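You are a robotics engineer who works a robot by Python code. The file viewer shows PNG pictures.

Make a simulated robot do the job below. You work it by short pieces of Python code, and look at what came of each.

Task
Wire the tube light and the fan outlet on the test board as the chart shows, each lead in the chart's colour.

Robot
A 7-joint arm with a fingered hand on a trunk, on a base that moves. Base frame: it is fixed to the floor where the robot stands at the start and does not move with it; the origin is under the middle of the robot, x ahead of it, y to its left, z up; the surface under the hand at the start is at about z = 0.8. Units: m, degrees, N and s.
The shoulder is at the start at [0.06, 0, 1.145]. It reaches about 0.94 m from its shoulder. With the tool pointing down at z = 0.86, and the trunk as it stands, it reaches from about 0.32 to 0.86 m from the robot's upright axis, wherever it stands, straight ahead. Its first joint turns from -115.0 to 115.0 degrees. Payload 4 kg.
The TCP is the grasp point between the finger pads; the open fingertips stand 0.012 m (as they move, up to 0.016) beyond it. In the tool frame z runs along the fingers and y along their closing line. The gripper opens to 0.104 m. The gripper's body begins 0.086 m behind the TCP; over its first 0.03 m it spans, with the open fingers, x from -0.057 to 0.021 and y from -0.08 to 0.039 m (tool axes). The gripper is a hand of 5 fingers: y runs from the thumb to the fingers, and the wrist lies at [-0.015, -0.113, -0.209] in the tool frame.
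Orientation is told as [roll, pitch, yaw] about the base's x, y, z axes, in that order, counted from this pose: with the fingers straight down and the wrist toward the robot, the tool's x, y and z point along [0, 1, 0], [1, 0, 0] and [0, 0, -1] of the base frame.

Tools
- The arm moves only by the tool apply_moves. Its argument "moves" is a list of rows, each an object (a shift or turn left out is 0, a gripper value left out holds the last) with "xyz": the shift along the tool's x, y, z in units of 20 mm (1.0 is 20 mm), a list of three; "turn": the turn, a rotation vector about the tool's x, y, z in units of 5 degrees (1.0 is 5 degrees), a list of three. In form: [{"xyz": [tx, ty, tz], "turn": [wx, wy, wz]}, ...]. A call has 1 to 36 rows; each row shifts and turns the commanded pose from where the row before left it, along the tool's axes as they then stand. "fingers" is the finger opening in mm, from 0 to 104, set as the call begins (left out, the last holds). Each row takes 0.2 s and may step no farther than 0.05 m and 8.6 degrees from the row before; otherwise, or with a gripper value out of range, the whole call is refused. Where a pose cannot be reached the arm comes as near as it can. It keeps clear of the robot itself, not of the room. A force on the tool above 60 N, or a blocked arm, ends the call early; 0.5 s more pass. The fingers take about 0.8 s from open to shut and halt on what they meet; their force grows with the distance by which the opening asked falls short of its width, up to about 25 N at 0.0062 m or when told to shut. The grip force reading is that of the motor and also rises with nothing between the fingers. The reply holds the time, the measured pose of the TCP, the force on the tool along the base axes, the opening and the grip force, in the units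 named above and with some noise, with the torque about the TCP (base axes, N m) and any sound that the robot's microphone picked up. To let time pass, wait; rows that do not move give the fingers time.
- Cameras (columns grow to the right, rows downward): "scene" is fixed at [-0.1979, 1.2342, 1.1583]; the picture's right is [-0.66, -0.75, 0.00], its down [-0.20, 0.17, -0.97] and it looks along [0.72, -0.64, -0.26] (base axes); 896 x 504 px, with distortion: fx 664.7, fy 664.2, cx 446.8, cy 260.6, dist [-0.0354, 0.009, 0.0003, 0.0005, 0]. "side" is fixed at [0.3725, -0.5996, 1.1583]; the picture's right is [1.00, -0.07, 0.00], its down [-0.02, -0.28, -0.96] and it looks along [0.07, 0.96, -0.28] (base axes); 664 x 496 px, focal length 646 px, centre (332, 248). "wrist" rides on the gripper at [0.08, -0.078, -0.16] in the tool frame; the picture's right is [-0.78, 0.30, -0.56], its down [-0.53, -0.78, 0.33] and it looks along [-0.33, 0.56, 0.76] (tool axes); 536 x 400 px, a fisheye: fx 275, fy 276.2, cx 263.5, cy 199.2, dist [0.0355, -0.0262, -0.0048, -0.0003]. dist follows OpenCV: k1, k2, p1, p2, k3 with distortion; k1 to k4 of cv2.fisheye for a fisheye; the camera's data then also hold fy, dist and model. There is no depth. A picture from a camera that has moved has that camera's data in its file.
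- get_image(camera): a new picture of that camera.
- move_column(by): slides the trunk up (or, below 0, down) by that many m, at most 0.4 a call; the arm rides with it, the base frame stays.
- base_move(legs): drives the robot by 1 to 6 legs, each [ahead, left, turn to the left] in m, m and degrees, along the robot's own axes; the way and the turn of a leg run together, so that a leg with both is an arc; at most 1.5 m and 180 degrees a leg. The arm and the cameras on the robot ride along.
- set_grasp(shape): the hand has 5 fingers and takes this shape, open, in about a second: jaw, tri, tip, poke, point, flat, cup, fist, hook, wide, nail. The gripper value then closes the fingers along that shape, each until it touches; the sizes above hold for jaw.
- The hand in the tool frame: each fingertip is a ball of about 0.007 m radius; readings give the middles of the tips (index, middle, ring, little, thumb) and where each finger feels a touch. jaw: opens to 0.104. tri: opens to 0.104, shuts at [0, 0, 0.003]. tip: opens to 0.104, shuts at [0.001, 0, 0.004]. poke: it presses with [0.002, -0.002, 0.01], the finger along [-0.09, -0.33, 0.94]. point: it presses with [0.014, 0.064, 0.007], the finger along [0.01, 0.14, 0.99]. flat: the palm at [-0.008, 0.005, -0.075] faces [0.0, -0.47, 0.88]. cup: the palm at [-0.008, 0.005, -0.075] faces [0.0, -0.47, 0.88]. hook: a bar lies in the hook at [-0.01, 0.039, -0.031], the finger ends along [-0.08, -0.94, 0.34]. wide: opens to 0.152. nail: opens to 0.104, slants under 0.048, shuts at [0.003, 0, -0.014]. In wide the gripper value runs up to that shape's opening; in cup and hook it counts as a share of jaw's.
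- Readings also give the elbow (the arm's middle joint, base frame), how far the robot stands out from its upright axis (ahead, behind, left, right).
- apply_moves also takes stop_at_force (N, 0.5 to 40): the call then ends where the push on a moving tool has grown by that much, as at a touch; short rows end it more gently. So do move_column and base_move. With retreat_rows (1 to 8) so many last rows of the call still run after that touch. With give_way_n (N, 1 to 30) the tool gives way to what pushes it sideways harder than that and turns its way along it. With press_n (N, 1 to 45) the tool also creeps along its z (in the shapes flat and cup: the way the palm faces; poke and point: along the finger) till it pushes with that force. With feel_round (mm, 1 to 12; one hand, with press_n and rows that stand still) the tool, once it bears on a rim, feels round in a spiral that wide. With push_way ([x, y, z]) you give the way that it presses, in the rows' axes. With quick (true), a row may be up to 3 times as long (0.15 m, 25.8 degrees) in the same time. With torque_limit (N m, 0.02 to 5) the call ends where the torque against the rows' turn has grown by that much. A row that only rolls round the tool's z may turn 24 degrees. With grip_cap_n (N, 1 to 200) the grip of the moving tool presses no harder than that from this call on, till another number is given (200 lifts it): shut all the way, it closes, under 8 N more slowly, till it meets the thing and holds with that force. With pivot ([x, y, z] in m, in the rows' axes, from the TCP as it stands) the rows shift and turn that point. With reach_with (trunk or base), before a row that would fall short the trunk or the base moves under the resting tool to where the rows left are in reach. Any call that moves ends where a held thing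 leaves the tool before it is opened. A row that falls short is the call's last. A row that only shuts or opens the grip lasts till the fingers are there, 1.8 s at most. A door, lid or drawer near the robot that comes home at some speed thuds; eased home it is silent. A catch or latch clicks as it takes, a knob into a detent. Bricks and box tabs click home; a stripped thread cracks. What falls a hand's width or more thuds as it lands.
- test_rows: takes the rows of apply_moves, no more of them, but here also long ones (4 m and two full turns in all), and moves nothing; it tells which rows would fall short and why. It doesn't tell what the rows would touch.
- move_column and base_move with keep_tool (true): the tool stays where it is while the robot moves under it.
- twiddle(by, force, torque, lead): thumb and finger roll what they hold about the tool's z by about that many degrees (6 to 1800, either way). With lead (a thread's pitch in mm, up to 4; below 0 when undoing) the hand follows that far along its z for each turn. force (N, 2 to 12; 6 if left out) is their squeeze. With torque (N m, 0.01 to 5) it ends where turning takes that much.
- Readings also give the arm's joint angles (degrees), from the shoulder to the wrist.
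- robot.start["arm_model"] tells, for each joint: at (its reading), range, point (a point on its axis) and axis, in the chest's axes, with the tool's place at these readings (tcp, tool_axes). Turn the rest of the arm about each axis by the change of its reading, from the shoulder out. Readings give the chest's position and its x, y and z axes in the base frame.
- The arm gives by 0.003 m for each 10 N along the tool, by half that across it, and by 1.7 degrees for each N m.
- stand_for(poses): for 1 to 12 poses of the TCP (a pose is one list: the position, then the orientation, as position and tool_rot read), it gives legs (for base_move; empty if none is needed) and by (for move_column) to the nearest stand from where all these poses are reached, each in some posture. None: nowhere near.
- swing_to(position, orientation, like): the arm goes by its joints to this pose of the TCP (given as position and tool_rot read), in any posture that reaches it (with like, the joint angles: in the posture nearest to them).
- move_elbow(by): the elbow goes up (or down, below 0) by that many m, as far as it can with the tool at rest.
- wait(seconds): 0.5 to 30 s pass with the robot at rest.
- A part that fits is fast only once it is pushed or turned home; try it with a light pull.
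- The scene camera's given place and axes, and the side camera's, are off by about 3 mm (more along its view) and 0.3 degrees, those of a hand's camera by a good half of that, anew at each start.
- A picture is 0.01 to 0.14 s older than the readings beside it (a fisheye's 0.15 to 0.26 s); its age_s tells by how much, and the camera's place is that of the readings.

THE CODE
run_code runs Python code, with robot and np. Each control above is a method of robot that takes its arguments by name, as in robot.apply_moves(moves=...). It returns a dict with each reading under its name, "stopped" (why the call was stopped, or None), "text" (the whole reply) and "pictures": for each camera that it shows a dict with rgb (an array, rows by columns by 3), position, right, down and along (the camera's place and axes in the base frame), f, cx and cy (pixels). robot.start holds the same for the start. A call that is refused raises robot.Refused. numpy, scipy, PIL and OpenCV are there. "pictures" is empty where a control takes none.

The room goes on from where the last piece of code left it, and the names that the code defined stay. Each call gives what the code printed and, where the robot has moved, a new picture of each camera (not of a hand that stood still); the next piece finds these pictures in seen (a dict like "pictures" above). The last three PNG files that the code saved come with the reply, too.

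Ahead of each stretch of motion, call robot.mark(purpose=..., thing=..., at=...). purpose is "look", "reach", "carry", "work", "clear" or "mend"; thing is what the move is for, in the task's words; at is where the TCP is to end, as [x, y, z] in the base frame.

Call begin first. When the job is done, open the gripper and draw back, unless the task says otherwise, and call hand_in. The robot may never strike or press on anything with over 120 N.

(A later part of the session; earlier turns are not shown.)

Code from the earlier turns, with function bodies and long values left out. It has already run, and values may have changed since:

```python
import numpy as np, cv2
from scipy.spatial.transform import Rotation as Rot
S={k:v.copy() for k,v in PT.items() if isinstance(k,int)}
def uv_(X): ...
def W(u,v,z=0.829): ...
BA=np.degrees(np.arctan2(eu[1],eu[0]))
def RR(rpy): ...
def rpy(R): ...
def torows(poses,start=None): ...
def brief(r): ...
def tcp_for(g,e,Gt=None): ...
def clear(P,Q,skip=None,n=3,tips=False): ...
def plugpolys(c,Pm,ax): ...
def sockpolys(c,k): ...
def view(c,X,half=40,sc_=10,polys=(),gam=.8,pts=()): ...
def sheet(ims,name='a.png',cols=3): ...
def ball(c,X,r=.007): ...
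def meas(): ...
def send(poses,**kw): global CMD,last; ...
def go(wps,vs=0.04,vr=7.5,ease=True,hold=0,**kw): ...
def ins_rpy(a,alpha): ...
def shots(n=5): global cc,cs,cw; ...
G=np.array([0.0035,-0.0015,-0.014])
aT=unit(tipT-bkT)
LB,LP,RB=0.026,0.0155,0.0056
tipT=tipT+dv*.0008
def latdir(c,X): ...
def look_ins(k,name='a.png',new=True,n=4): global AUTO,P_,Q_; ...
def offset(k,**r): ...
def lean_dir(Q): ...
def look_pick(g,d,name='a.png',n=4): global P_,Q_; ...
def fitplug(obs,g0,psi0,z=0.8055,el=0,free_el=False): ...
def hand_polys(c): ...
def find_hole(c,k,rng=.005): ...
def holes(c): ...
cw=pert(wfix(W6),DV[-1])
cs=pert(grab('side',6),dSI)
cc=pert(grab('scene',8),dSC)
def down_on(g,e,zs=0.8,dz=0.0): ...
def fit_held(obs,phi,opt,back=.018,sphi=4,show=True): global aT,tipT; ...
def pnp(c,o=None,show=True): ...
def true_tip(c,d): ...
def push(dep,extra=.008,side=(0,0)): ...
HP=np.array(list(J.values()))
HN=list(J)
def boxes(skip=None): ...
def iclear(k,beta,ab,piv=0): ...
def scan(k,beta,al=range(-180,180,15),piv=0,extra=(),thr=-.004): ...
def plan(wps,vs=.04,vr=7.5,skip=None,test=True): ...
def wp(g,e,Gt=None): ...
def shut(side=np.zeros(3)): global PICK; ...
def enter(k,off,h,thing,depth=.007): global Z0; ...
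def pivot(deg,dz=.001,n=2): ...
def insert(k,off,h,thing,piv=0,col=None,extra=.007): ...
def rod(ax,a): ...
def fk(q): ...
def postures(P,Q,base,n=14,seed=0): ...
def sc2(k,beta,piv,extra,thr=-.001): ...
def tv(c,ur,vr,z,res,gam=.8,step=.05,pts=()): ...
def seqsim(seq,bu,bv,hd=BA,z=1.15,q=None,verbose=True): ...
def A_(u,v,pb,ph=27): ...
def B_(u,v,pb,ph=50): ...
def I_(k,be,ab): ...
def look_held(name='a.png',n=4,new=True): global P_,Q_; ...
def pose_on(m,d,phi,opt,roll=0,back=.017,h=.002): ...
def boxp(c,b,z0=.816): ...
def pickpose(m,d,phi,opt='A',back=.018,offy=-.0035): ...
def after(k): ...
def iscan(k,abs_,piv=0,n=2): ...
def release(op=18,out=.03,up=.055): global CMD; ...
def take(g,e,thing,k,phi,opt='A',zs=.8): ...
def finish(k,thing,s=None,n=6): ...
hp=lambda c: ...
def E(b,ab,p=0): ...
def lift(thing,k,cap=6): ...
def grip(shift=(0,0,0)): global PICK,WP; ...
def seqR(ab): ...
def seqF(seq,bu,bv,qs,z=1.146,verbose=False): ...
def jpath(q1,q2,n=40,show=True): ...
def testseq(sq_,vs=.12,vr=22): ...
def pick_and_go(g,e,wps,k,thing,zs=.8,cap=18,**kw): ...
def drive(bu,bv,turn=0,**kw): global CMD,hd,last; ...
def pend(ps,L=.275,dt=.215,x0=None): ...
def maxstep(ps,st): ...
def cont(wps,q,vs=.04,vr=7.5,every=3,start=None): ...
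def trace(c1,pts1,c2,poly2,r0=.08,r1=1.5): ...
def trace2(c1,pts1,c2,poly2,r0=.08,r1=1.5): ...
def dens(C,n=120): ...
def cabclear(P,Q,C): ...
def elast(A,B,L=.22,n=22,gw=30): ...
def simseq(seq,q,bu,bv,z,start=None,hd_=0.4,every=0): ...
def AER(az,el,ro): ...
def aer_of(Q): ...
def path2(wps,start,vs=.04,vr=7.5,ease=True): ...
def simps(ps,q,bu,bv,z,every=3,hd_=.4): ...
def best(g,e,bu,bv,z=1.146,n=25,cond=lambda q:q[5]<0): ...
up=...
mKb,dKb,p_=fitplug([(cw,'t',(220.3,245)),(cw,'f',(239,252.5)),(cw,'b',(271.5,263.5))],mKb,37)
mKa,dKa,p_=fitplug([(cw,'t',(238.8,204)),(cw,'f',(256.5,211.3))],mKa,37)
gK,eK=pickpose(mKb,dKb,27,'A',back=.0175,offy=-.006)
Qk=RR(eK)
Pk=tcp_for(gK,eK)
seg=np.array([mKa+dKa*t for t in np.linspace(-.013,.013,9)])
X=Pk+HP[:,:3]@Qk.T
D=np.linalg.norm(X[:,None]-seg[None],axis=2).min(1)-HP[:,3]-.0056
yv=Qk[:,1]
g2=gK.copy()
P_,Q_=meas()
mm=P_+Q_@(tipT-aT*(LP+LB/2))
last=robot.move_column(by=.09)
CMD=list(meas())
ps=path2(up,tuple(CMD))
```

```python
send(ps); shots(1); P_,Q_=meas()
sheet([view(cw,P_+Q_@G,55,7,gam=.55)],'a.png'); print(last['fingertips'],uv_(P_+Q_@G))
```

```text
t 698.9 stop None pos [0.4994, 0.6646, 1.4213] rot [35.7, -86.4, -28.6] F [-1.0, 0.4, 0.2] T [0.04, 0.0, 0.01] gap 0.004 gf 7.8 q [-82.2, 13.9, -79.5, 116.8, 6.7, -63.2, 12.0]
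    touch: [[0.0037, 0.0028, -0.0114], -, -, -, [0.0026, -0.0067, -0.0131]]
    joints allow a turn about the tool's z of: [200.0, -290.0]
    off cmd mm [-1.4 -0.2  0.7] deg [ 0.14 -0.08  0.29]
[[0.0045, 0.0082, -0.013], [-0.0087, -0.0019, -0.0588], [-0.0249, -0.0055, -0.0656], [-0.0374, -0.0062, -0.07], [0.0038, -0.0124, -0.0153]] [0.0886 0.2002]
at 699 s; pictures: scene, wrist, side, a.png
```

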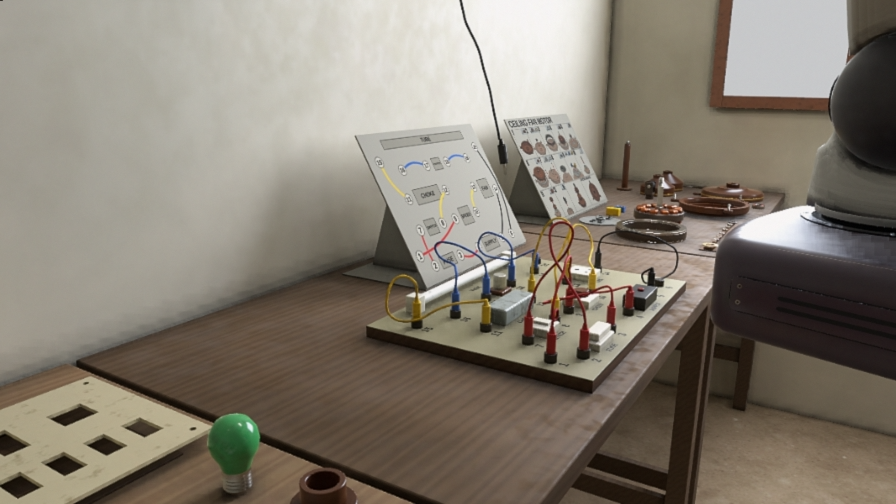

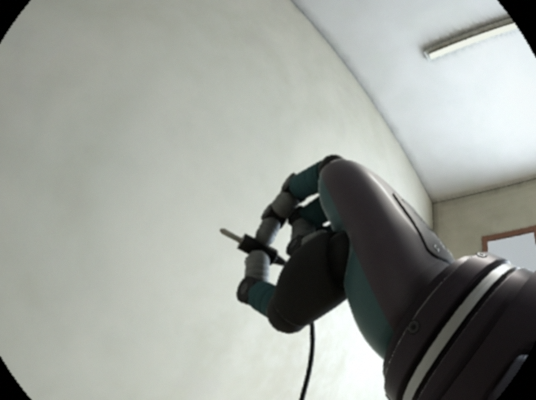

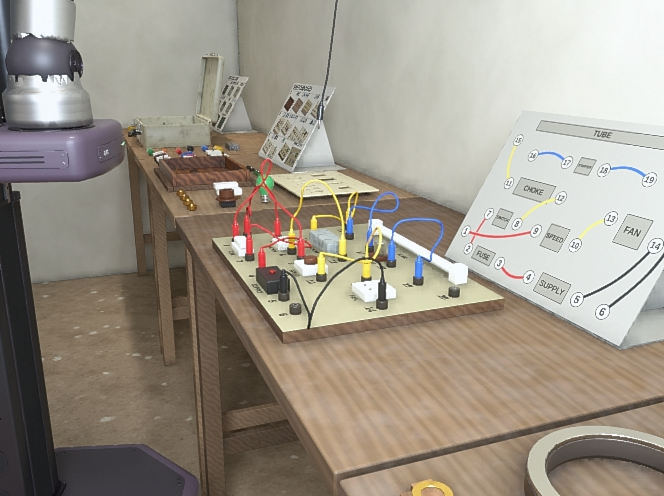

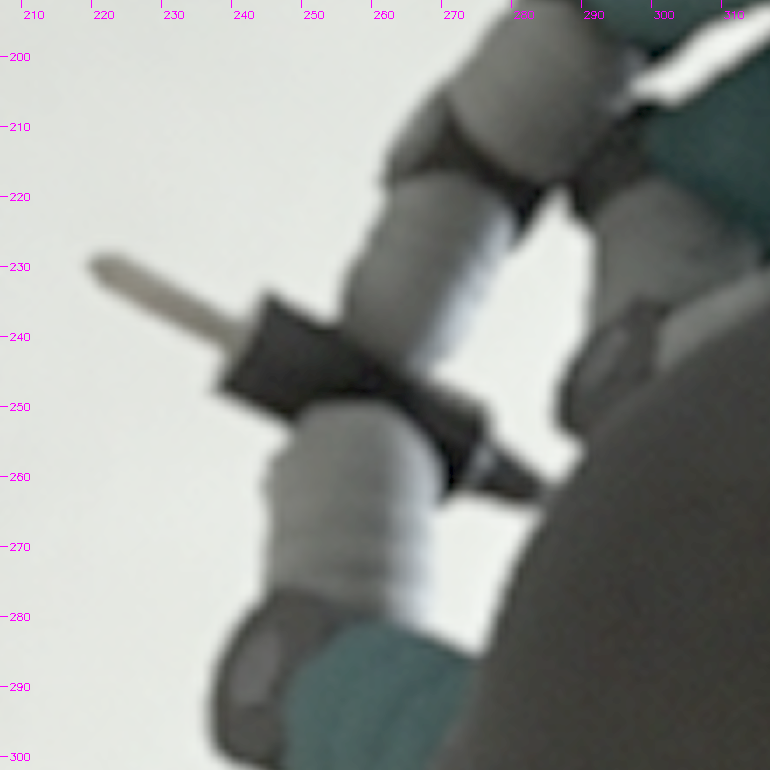

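```python
drive(-.525,-.40); shots(1); P_,Q_=meas()
sheet([view(cw,P_+Q_@G,55,7,gam=.55)],'b.png'); print(uv_(P_+Q_@G),aer_of(Q_))
dn=[(W(.0,-.465,1.225),(5,-12,105)),(W(.135,-.335,1.07),(18,-21,140))]
```

```text
t 706.5 stop None pos [0.6674, 0.0244, 1.4222] rot [36.5, -86.4, -29.2] F [0.3, -0.1, -0.4] T [0.0, 0.0, 0.04] gap 0.004 gf 7.5 q [-82.1, 13.8, -79.5, 116.8, 6.5, -63.2, 12.1]
    touch: [[0.0041, 0.0031, -0.0102], -, -, -, [0.0028, -0.0078, -0.0102]]
base [-0.5125 -0.3918] 0.5
[ 0.0645 -0.459 ] [-9.4994 -2.937  87.8654]
at 707 s; pictures: scene, wrist, side, b.png
```

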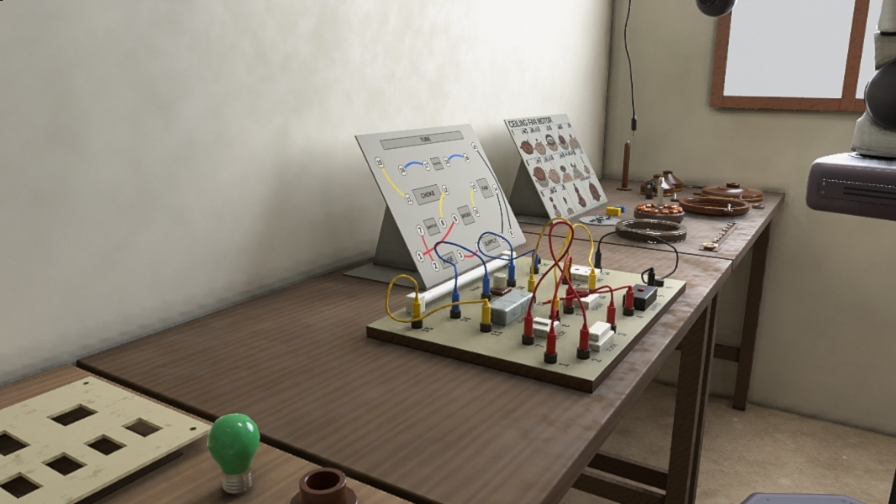

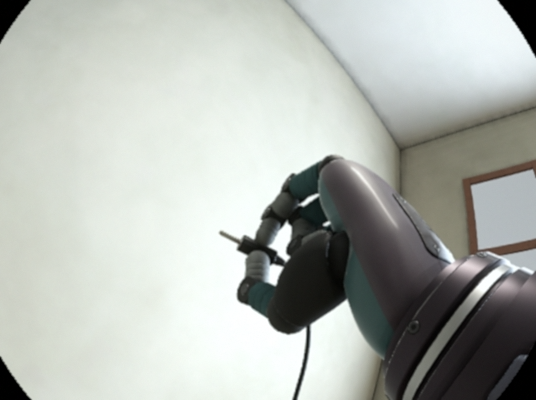

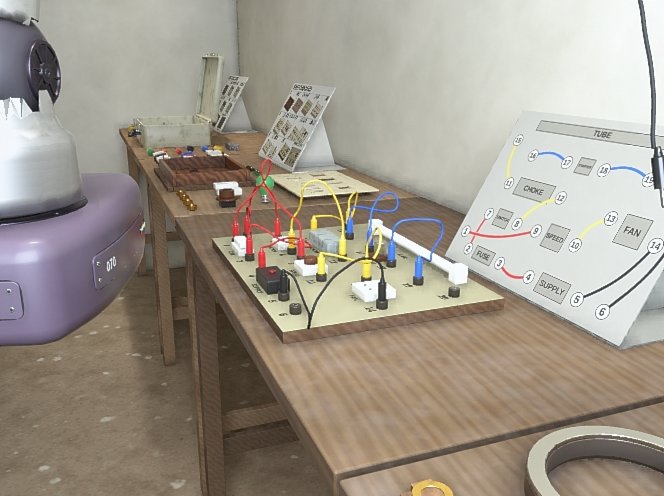

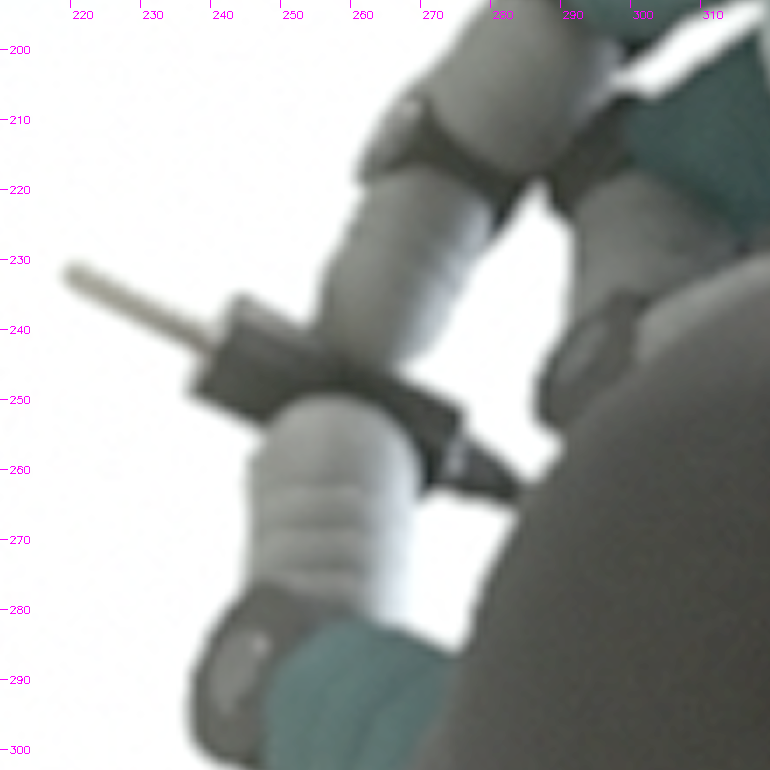

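```python
fit_held([('w','t',(219.5,231.5)),('w','f',(240.3,243)),('w','b',(273.5,258))],26,'A',back=.016,sphi=3)
iscan(20,[100,110,120,130])
eI=ins_rpy(aT,114+BA); Qi=RR(eI); aI=aer_of(Qi); print(eI,aI)
gI=tcp_for(S[20]+[0,0,.022],eI,tipT)+Qi@G
dn=[(W(-.005,-.46,1.24),(0,-18,102)),(W(.01,-.44,1.16),(6,-22,116)),(W(.115,-.34,1.06),(16,-26,148)),(W(.112,-.23,.93),(aI[0],aI[1],aI[2]-4)),(gI,aI)]
ps=path2(dn,tuple(CMD),vs=.035); print(len(ps),min(clear(*p_,skip=20,n=1)[0] for p_ in ps))
q2_=simps(ps,np.array(last['joint angles']),-.5125,-.3918,1.146)
print(robot.test_rows(moves=torows(ps,start=tuple(CMD))[:36])['text'].split('\nfingertips')[0])
```

```text
phi 24.9 yaw 5.8 h,y,back,kin mm [ 3.6 -1.8 16.1  0.   0.   0. ] res [-0.3  0.8 -1.1 -1.8  1.6  0.6]
100 [-65.1   5.8 116.8] [(0.0085, 'idxPIP', 'p19'), (0.0132, 'idxPIP', 's19')] early [(0.0085, 'idxPIP', 'p19')]
110 [-65.1   5.8 126.8] [(0.0144, 'idxDIP', 'board'), (0.0176, 'idxPIP', 'p19')] early [(0.0176, 'idxPIP', 'p19')]
120 [-65.1   5.8 136.8] [(0.0144, 'idxDIP', 'board'), (0.0204, 'idxPIP-idxMCP1', 'fan')] early [(0.0242, 'midPIP', 'p19')]
130 [-65.1   5.8 146.8] [(0.0144, 'idxDIP', 'board'), (0.0228, 'idxPIP-idxMCP0', 'fan')] early [(0.0264, 'idxDIP', 'board')]
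[-65.0908   5.7581 130.81  ] [ 21.3325 -24.775  186.3441]
24 (0.0259, 'idxDIP-idxPIP0', 'p19')
0 [-85.  11. -81. 119.   5. -64.  10.] 0.000 G [ 0.06 -0.46] 1.41 elbow [-0.43 -0.35] 1.49 wrist [-0.15 -0.44] 1.31
3 [-98.  -3. -93. 132.  -9. -68.   1.] 0.000 G [ 0.01 -0.46] 1.33 elbow [-0.46 -0.43] 1.5 wrist [-0.2  -0.47] 1.26
6 [-112.  -18. -115.  137.  -33.  -69.  -14.] 0.036 G [-0.   -0.46] 1.23 elbow [-0.45 -0.52] 1.48 wrist [-0.23 -0.51] 1.2
9 [-112.  -18. -122.  132.  -55.  -57.  -30.] 0.161 G [ 0.02 -0.43] 1.14 elbow [-0.45 -0.52] 1.48 wrist [-0.22 -0.55] 1.21
12 [-112.  -18. -117.  121.  -67.  -35.  -38.] 0.285 G [ 0.09 -0.38] 1.09 elbow [-0.45 -0.52] 1.48 wrist [-0.17 -0.56] 1.26
15 [-112.  -18. -113.  118.  -81.  -17.  -41.] 0.397 G [ 0.12 -0.32] 1.04 elbow [-0.45 -0.52] 1.48 wrist [-0.16 -0.55] 1.28
18 [-112.  -18. -111.  122.  -79.   -2.  -60.] 0.487 G [ 0.12 -0.26] 0.97 elbow [-0.45 -0.52] 1.48 wrist [-0.17 -0.53] 1.27
21 [-112.  -18. -112.  133.   30.  -16. -172.] 0.578 G [ 0.11 -0.21] 0.9 elbow [-0.45 -0.52] 1.48 wrist [-0.21 -0.51] 1.22
23 [-112.  -18. -112.  137.   30.  -22. -172.] 0.605 G [ 0.1 -0.2] 0.88 elbow [-0.45 -0.52] 1.48 wrist [-0.22 -0.5 ] 1.21
every row is in reach
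at 711 s; pictures: scene, wrist, side
```

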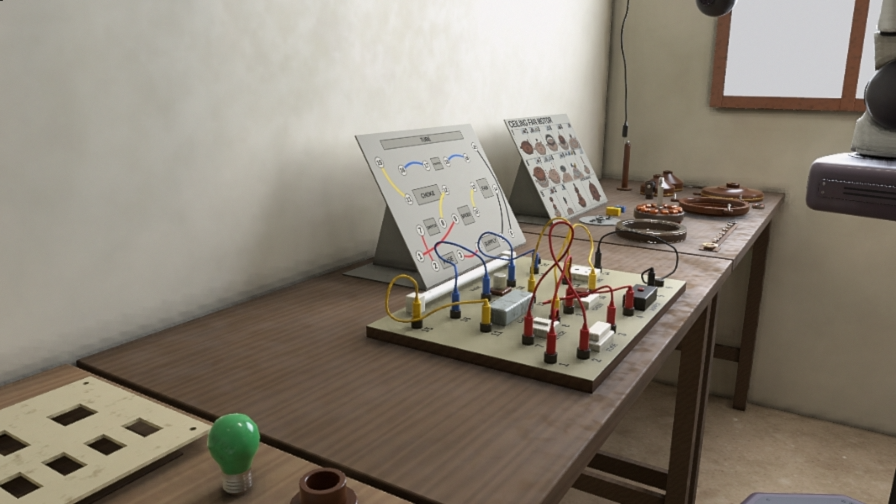

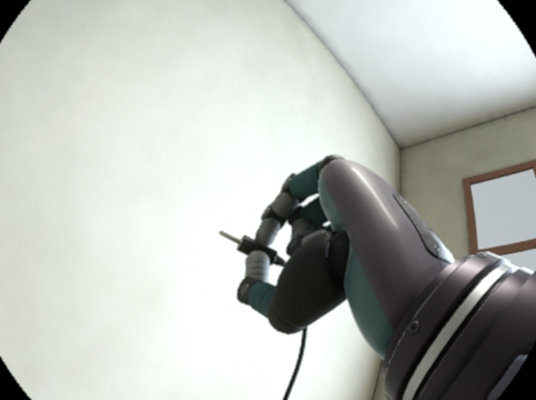

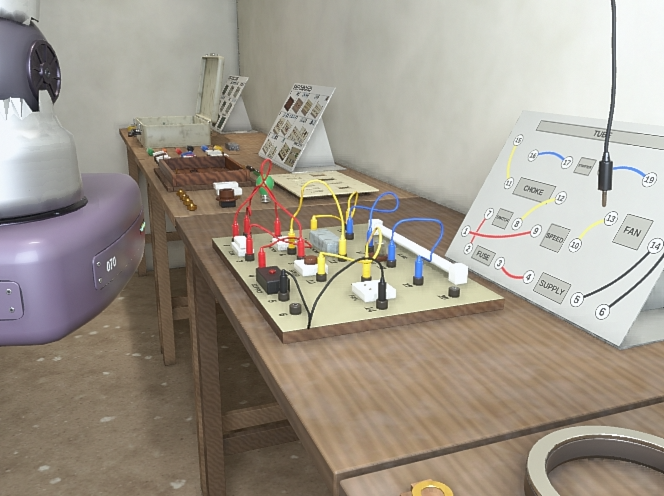

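```python
dn=[(W(.05,-.468,1.32),(-3,-10,95)),(W(.01,-.465,1.225),(2,-17,105)),(W(.02,-.44,1.155),(7,-22,118)),(W(.115,-.34,1.06),(16,-26,148)),(W(.112,-.23,.93),(aI[0],aI[1],aI[2]-4)),(gI,aI)]
ps=path2(dn,tuple(CMD),vs=.035)
t=robot.test_rows(moves=torows(ps,start=tuple(CMD))[:36])['text'].split('\nfingertips')[0]; print(len(ps),t)
if t.startswith('every row'):
    send(ps); shots(1); look_ins(20,'a.png',n=1)
```

```text
23 every row is in reach
t 716.4 stop None pos [0.6245, 0.2934, 0.8796] rot [-65.2, 5.5, 130.9] F [-0.5, -0.5, -0.7] T [0.04, -0.02, -0.02] gap 0.0044 gf 8.4 q [-64.0, 86.0, -60.6, 95.3, -30.3, -93.2, -23.1]
    touch: [[0.0023, 0.003, -0.0098], -, -, -, [0.003, -0.0088, -0.0107]]
    joints allow a turn about the tool's z of: [360.0, -80.0]
    off cmd mm [0.9 0.9 1.1] deg [0.22 0.13 0.06]
w socket 0.1  body 0.9 (pred 0.4)  pin 0.6 (pred 0.4) l [ 0.9  -0.43]
s socket 0.1  body -3.3 (pred 0.6)  pin 0.6 (pred 0.6) l [ 0.96 -0.27]
c socket -0.8  body -1.6 (pred -1.3)  pin 1.6 (pred -1.3) l [-0.76 -0.65]
pred tip-socket mm [ 0.9  1.  23.1] axis [-0.002  0.004 -1.   ]
at 716 s; pictures: scene, wrist, side, a.png
```

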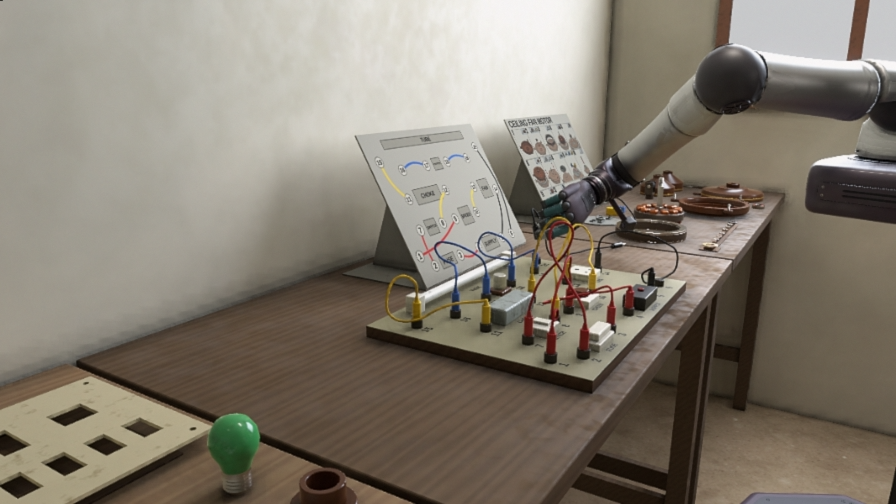

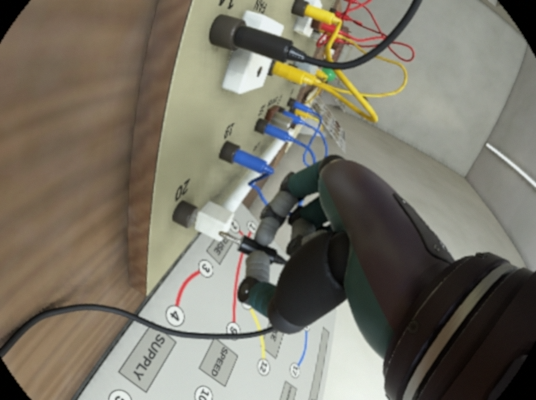

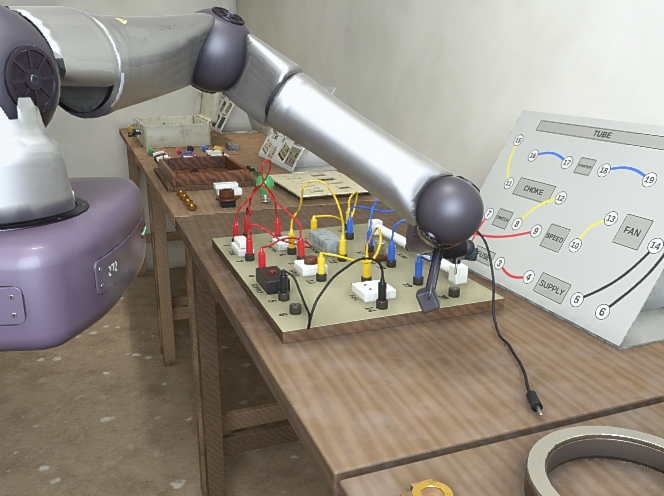

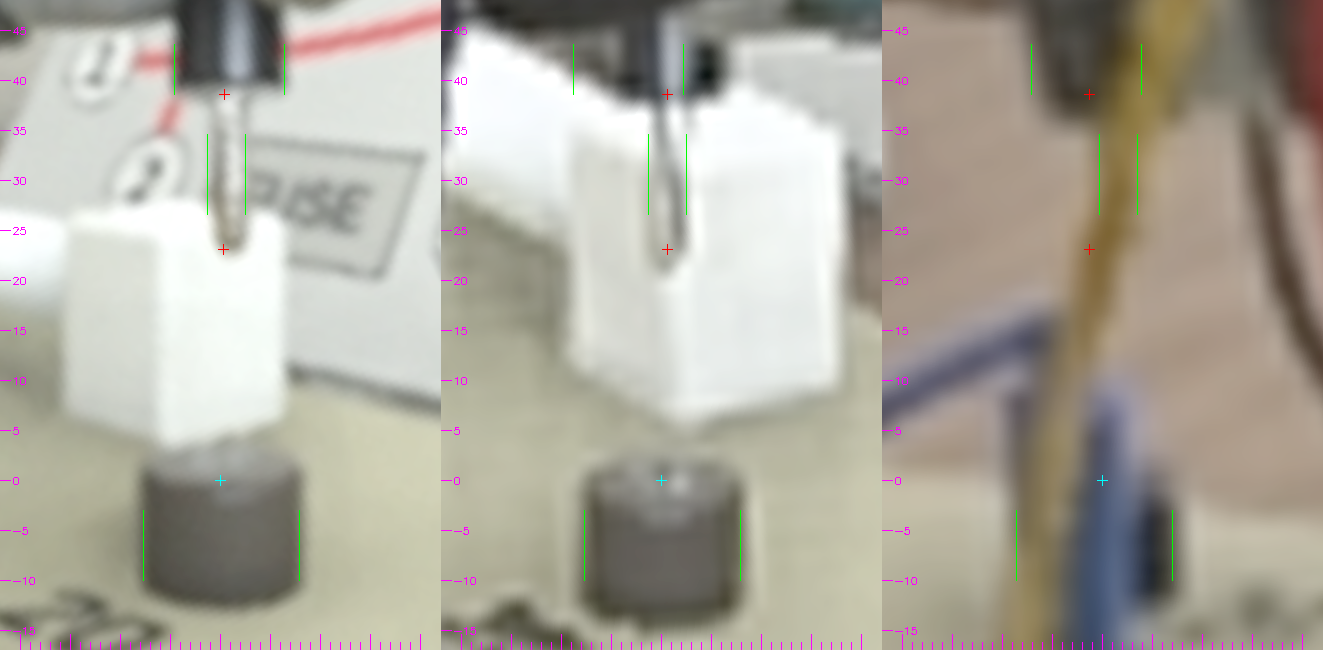

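```python
shots(5); P_,Q_=meas(); mm=P_+Q_@(tipT-aT*(LP+LB/2))
X=S[20]+[0,0,.025]
sheet([view(cc,X,22,18,gam=.6),view(cc,X,22,18,plugpolys(cc,mm,Q_@aT)+sockpolys(cc,20),gam=.6)],'b.png')
```

```text
at 716 s; pictures: b.png
```

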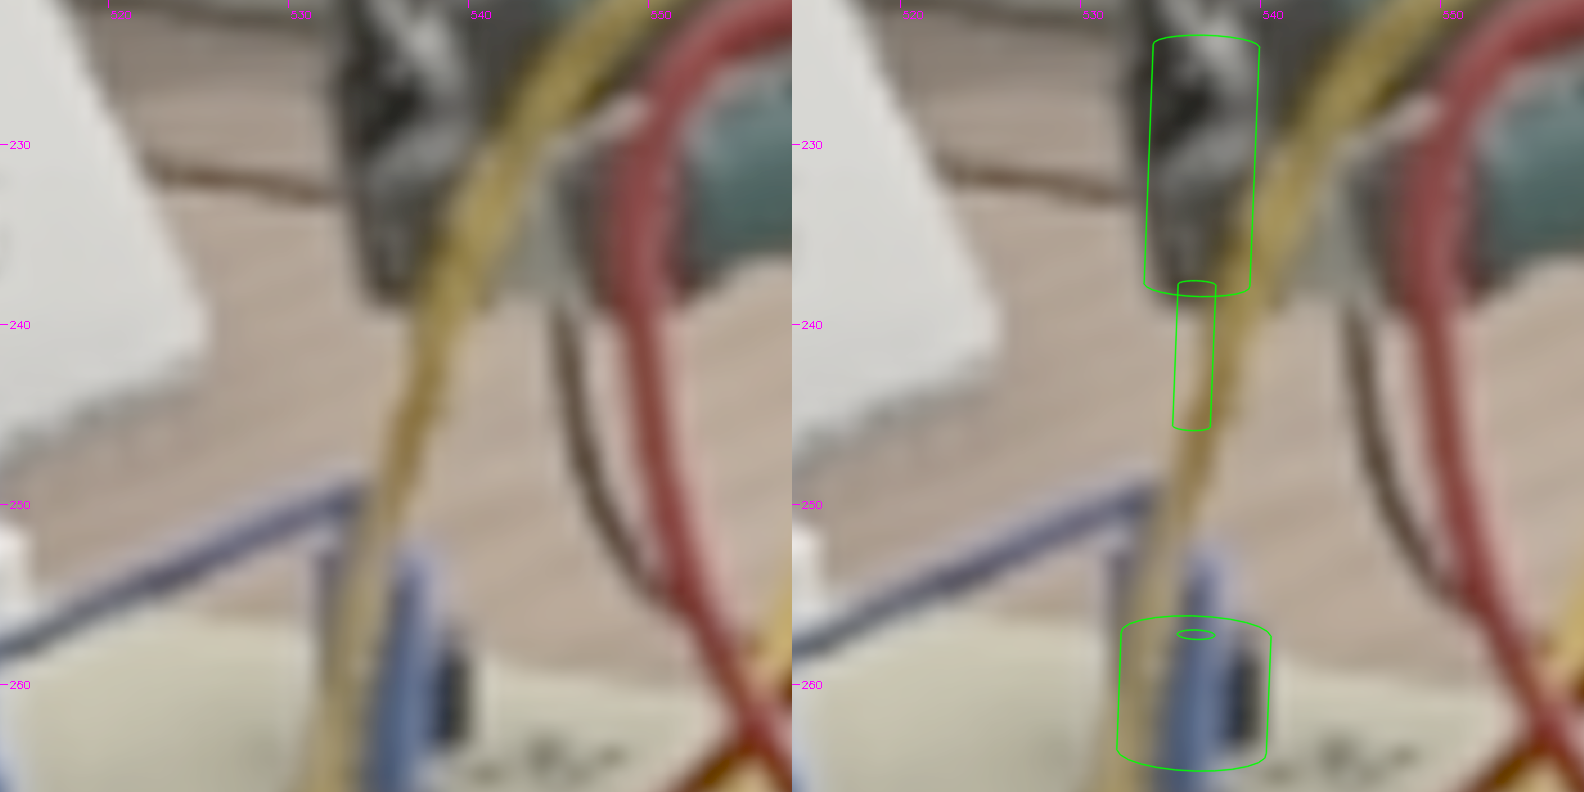

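```python
sheet([view(cw,P_+Q_@(tipT-aT*.02),42,9,gam=.55),view(cs,P_+Q_@(tipT-aT*.012),16,23.6,gam=.6)],'a.png')
```

```text
at 716 s; pictures: a.png
```

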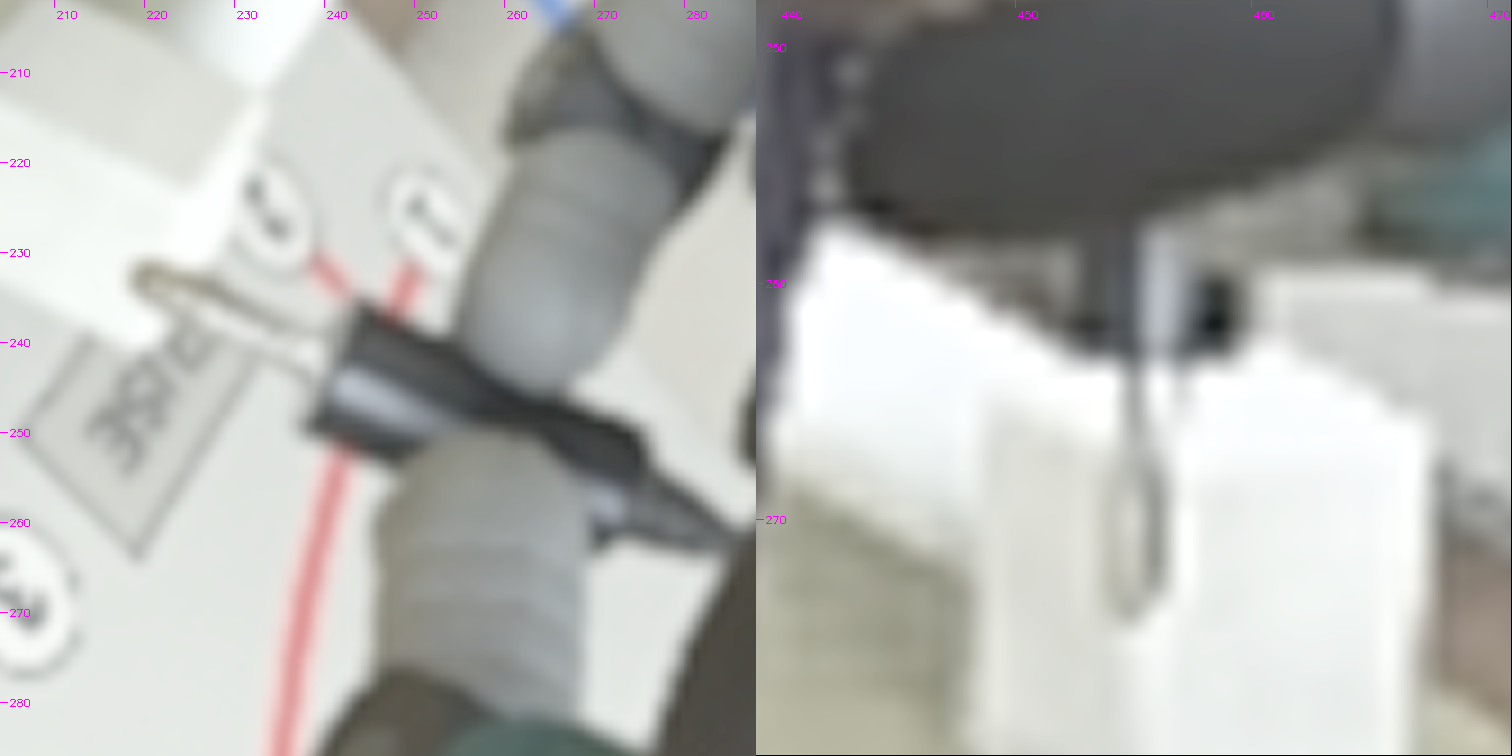

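```python
old=(tipT.copy(),aT.copy())
ob=[('w','t',(218.7,232.7)),('w','f',(240.8,243)),('w','b',(273.5,256.5)),(cs,'t',(455,274.2)),(cs,'f',(456,262.4))]
fit_held(ob,24,'A',back=.016,sphi=12)
fit_held(ob+[(cc,'f',(537.4,237.8)),(cc,'t',(538.3,245.5))],24,'A',back=.016,sphi=12)
mm=P_+Q_@(tipT-aT*(LP+LB/2)); print((P_+Q_@tipT-S[20])*1000,Q_@aT)
Hs=[ball(cc,P_+Q_@HP[HN.index(n_),:3],HP[HN.index(n_),3]) for n_ in ('itip','idxDIP','midDIP','ttip','midPIP')]
sheet([view(cc,X+[0,0,.02],26,15,gam=.6),view(cc,X+[0,0,.02],26,15,plugpolys(cc,mm,Q_@aT)+Hs,gam=.6)],'b.png')
```

```text
phi 8.3 yaw -4.0 h,y,back,kin mm [ 3.3 -1.4 15.   1.1 -0.3  0.2] res [ 0.3  0.5 -1.1 -1.   0.7  0.5 -0.  -1.5 -0.4  1.5]
phi 14.4 yaw -1.3 h,y,back,kin mm [ 4.  -1.1 15.2  0.8  0.6 -0.6] res [-0.1  0.2 -1.5 -1.3  1.7  0.8  0.3 -1.4 -0.6  1.8 -0.2 -0.1  0.5 -0.7]
[-1.1414 -4.8039 23.8818] [-0.0613 -0.2079 -0.9762]
at 716 s; pictures: b.png
```

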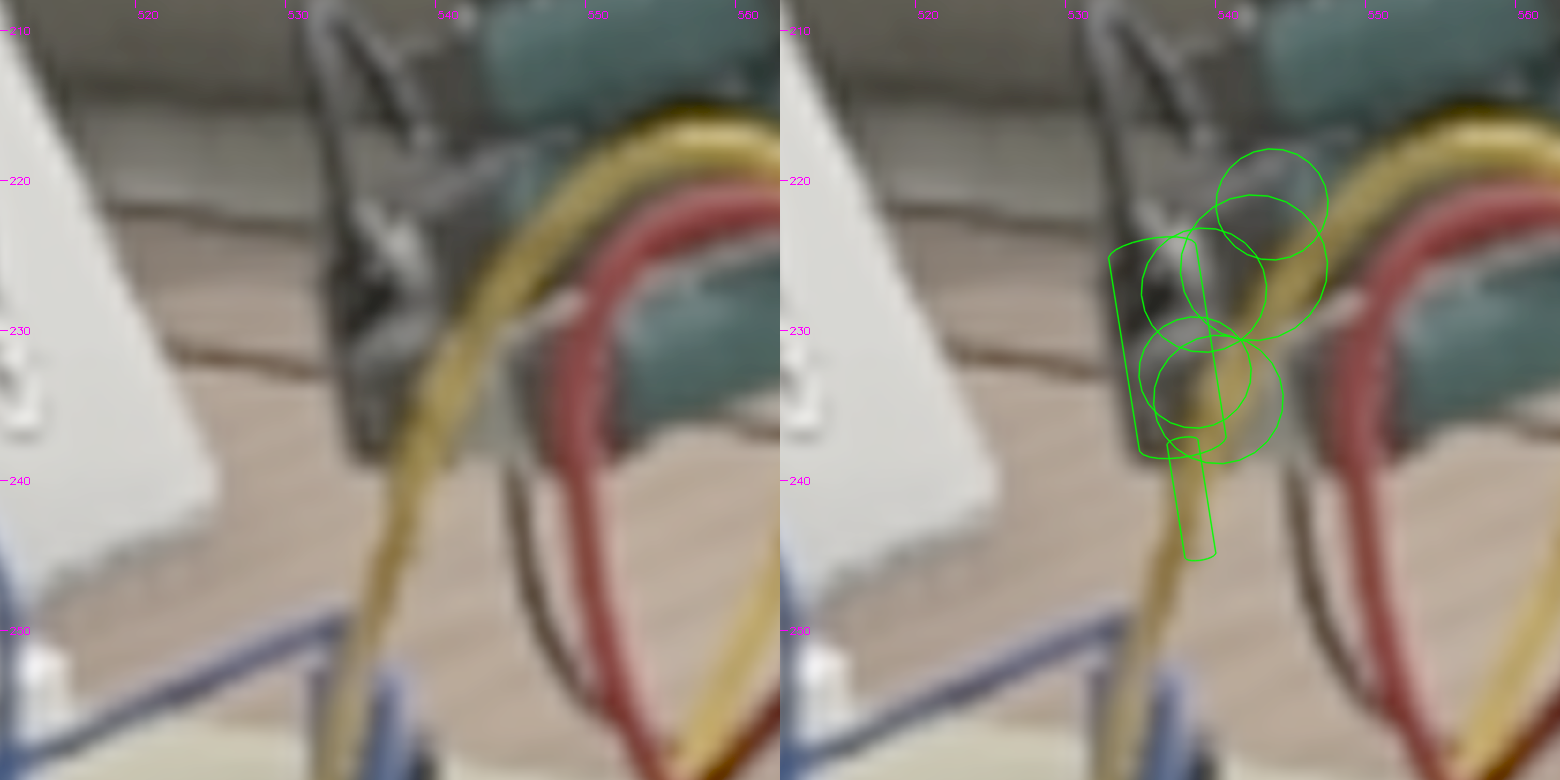

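```python
aE=np.array([np.cos(np.radians(17.5)),aT[1],np.sin(np.radians(17.5))]); aE/=np.linalg.norm(aE)
eI=ins_rpy(aE,114+BA); Qi=RR(eI); print(eI,Qi@aT)
for dep in (.007,.0185):
    P=tcp_for(S[20]-[0,0,dep],eI,tipT); g=P+Qi@G; Q2=Qi@Rot.from_rotvec([0,np.radians(9),0]).as_matrix()
    print(dep,clear(P,Qi,20,2),'pivoted',clear(g-Q2@G,Q2,20,2),rpy(Q2).round(1))
```

```text
[-72.5     -1.3094 130.81  ] [-0.0415 -0.0359 -0.9985]
0.007 [(0.002, 'cam', 'table'), (0.0219, 'idxPIP', 'p19')] pivoted [(0.0211, 'idxPIP', 'p19'), (0.0245, 'itip', 'tube')] [-63.5  -1.3 130.8]
0.0185 [(-0.0095, 'cam', 'table'), (0.0161, 'ttip', 'board')] pivoted [(0.0163, 'ttip', 'board'), (0.0175, 'cam', 'table')] [-63.5  -1.3 130.8]
at 716 s; pictures: none, as the robot has not moved
```

```python
aE=np.array([np.cos(np.radians(18.5)),aT[1],np.sin(np.radians(18.5))]); aE/=np.linalg.norm(aE); eI=ins_rpy(aE,114+BA)
go([wp(S[20]+[-.0005,-.0008,.010],eI,tipT)],vs=.006,vr=3.5); shots(1); look_ins(20,'a.png',n=4)
mm=P_+Q_@(tipT-aT*(LP+LB/2)); X=S[20]+[0,0,.02]
sheet([view(cc,X,22,18,gam=.6),view(cc,X,22,18,plugpolys(cc,mm,Q_@aT)+sockpolys(cc,20),gam=.6)],'b.png')
```

```text
t 717.8 stop None pos [0.6261, 0.2923, 0.8665] rot [-71.4, -1.0, 130.6] F [-0.1, -0.6, 0.6] T [0.02, 0.02, -0.01] gap 0.0044 gf 8.0 q [-59.5, 88.7, -54.6, 92.6, -23.8, -98.7, -27.6]
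    touch: [[0.003, 0.0032, -0.0107], -, -, -, [0.0029, -0.008, -0.0091]]
    joints allow a turn about the tool's z of: [330.0, -80.0]
    off cmd mm [ 0.4  0.1 -1. ] deg [-0.24 -0.06 -0.13]
w socket -0.4  body 0.3 (pred 0.7)  pin -0.1 (pred 0.5) l [ 0.9  -0.43]
s socket 0.1  body 3.2 (pred 0.7)  pin 3.3 (pred 0.4) l [ 0.96 -0.27]
c socket -0.8  body -1.9 (pred -0.5)  pin -1.0 (pred 0.1) l [-0.76 -0.65]
pred tip-socket mm [-0.1 -0.8  9. ] axis [-0.054 -0.051 -0.997]
at 718 s; pictures: scene, wrist, side, a.png, b.png
```

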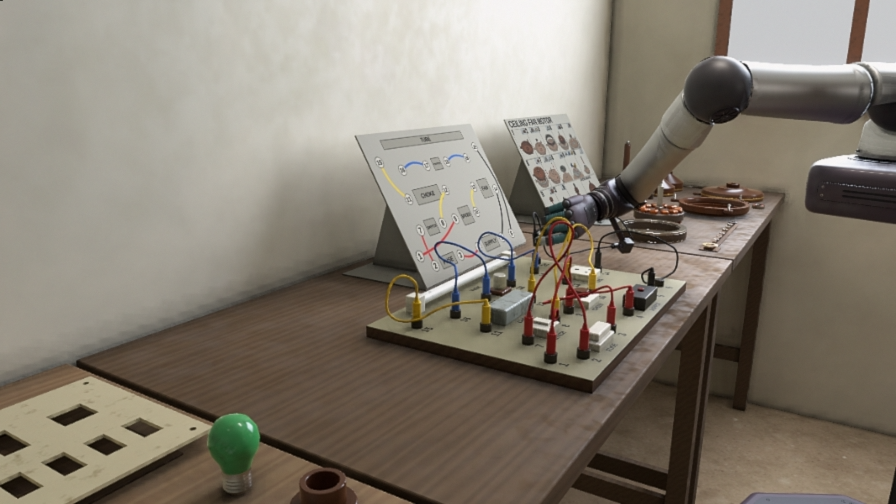

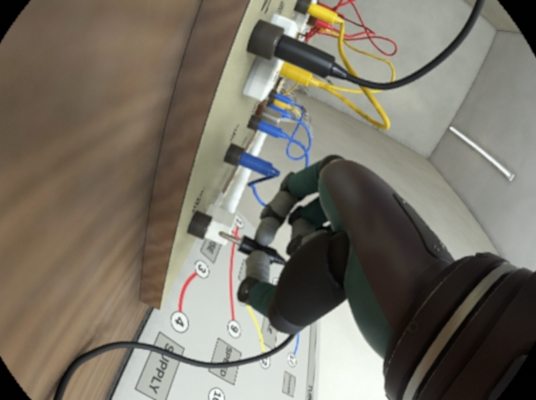

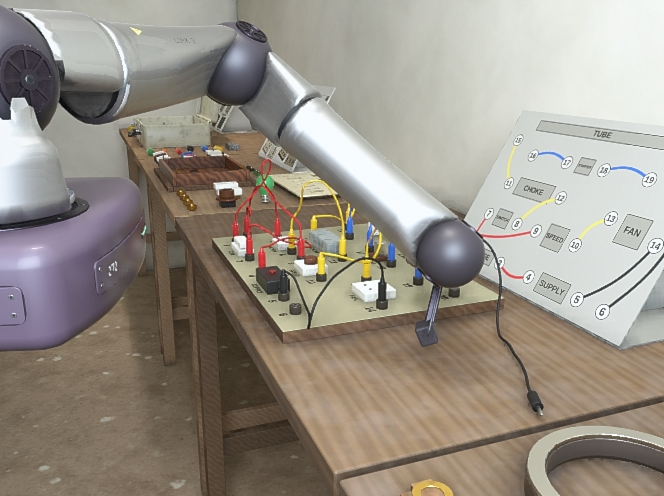

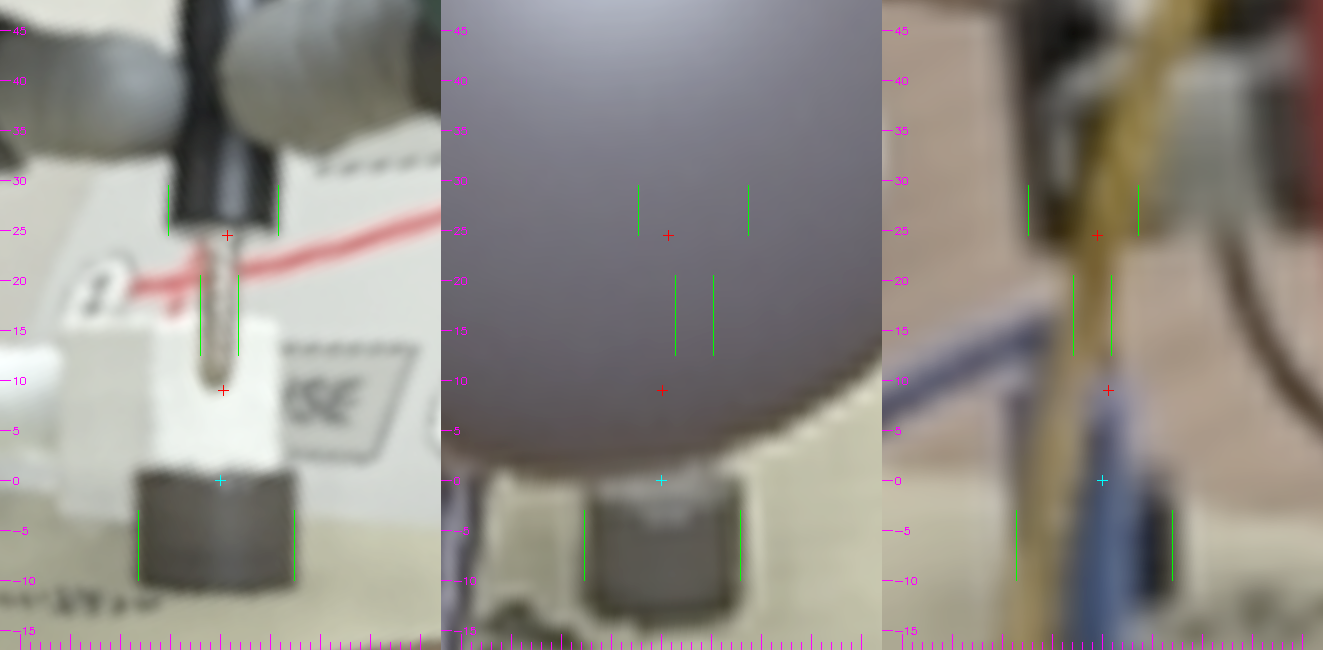

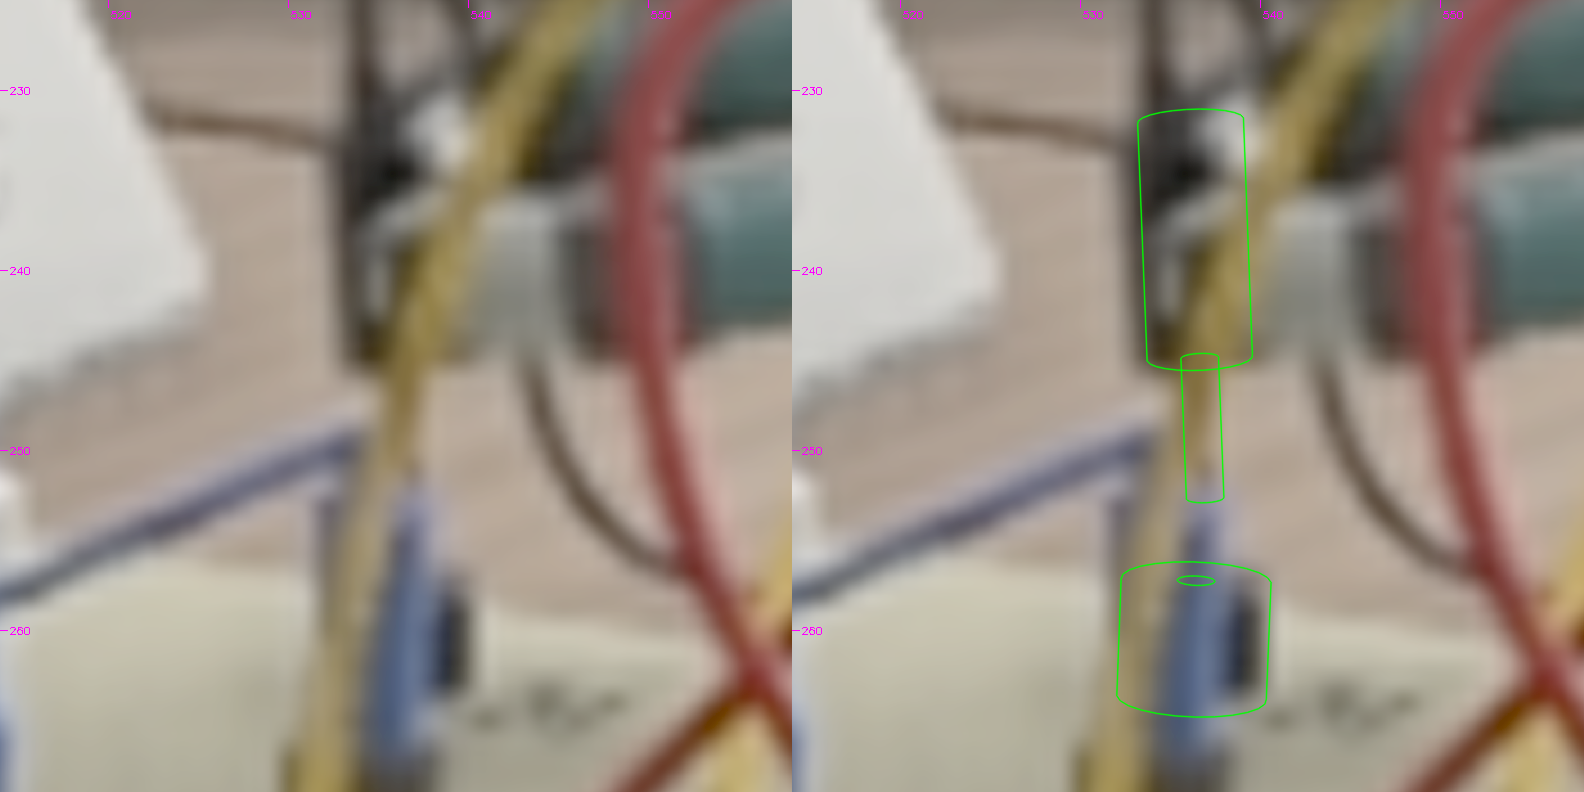

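```python
robot.mark(purpose='work',thing='black plug into socket 20',at=list(S[20]+[0,0,.016]))
ok=insert(20,np.array([0,0,0.]),.009,'black',piv=8,extra=.009); after(20)
```

```text
t 719.9 stop stopped in row 7: the force on the tool changed by as much as was asked; the commanded pose now lies on the row's line, as far along as the tool got pos [0.6249, 0.2925, 0.8533] rot [-71.2, -1.1, 130.8] F [-0.3, -0.6, -0.9] T [-0.02, 0.02, 0.01] gap 0.0044 gf 14.4 q [-58.9, 90.1, -53.7, 91.4, -23.3, -98.4, -28.5]
    touch: [[0.0023, 0.0034, -0.0111], -, -, -, [0.0038, -0.008, -0.0085]]
    joints allow a turn about the tool's z of: [330.0, -80.0]
    stopped in row 7: the force on the tool changed by as much as was asked; the commanded pose now lies on the row's line, as far along as the tool got
depth mm 4.7
pivot to [-63.2453  -1.0455 130.8063]
t 721.5 stop None pos [0.6256, 0.2924, 0.8516] rot [-63.4, -1.1, 130.6] F [0.7, -0.8, 3.5] T [-0.03, 0.0, 0.02] gap 0.0042 gf 18.3 q [-59.6, 88.2, -56.2, 91.1, -29.7, -94.9, -21.2]
    mean force: [-0.27, -0.65, 3.31]
    touch: [[0.0008, 0.003, -0.0098], -, -, -, [0.0028, -0.0079, -0.0085]]
    joints allow a turn about the tool's z of: [340.0, -80.0]
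    off cmd mm [1.2 0.3 2.4] deg [ 0.16 -0.12 -0.18]
t 724.2 stop None pos [0.6244, 0.2928, 0.8397] rot [-63.6, -1.1, 130.8] F [-3.8, -1.8, 14.1] T [-0.12, 0.08, -0.04] gap 0.0036 gf 24.6 q [-59.1, 89.6, -55.1, 89.9, -28.9, -94.5, -22.3]
    touch: [[0.0011, 0.0028, -0.0098], -, -, -, [-0.0002, -0.0074, -0.0069]]
    joints allow a turn about the tool's z of: [340.0, -80.0]
    off cmd mm [-0.8  0.7  6.8] deg [ 0.22 -0.26 -0.09]
depth mm 18.7
NOT home
: 0.0036
grasp_force: 24.6
shape: nail
fingertips: [[0.0045, 0.0069, -0.0147], [-0.0087, -0.0019, -0.0588], [-0.0245, -0.004, -0.0642], [-0.0376, -0.0053, -0.071], [0.0013, -0.0134, -0.014]]
touch: [[0.0011, 0.0028, -0.0098], -, -, -, [-0.0002, -0.0074, -0.0069]]
at 725 s; pictures: scene, wrist, side, a.png
```

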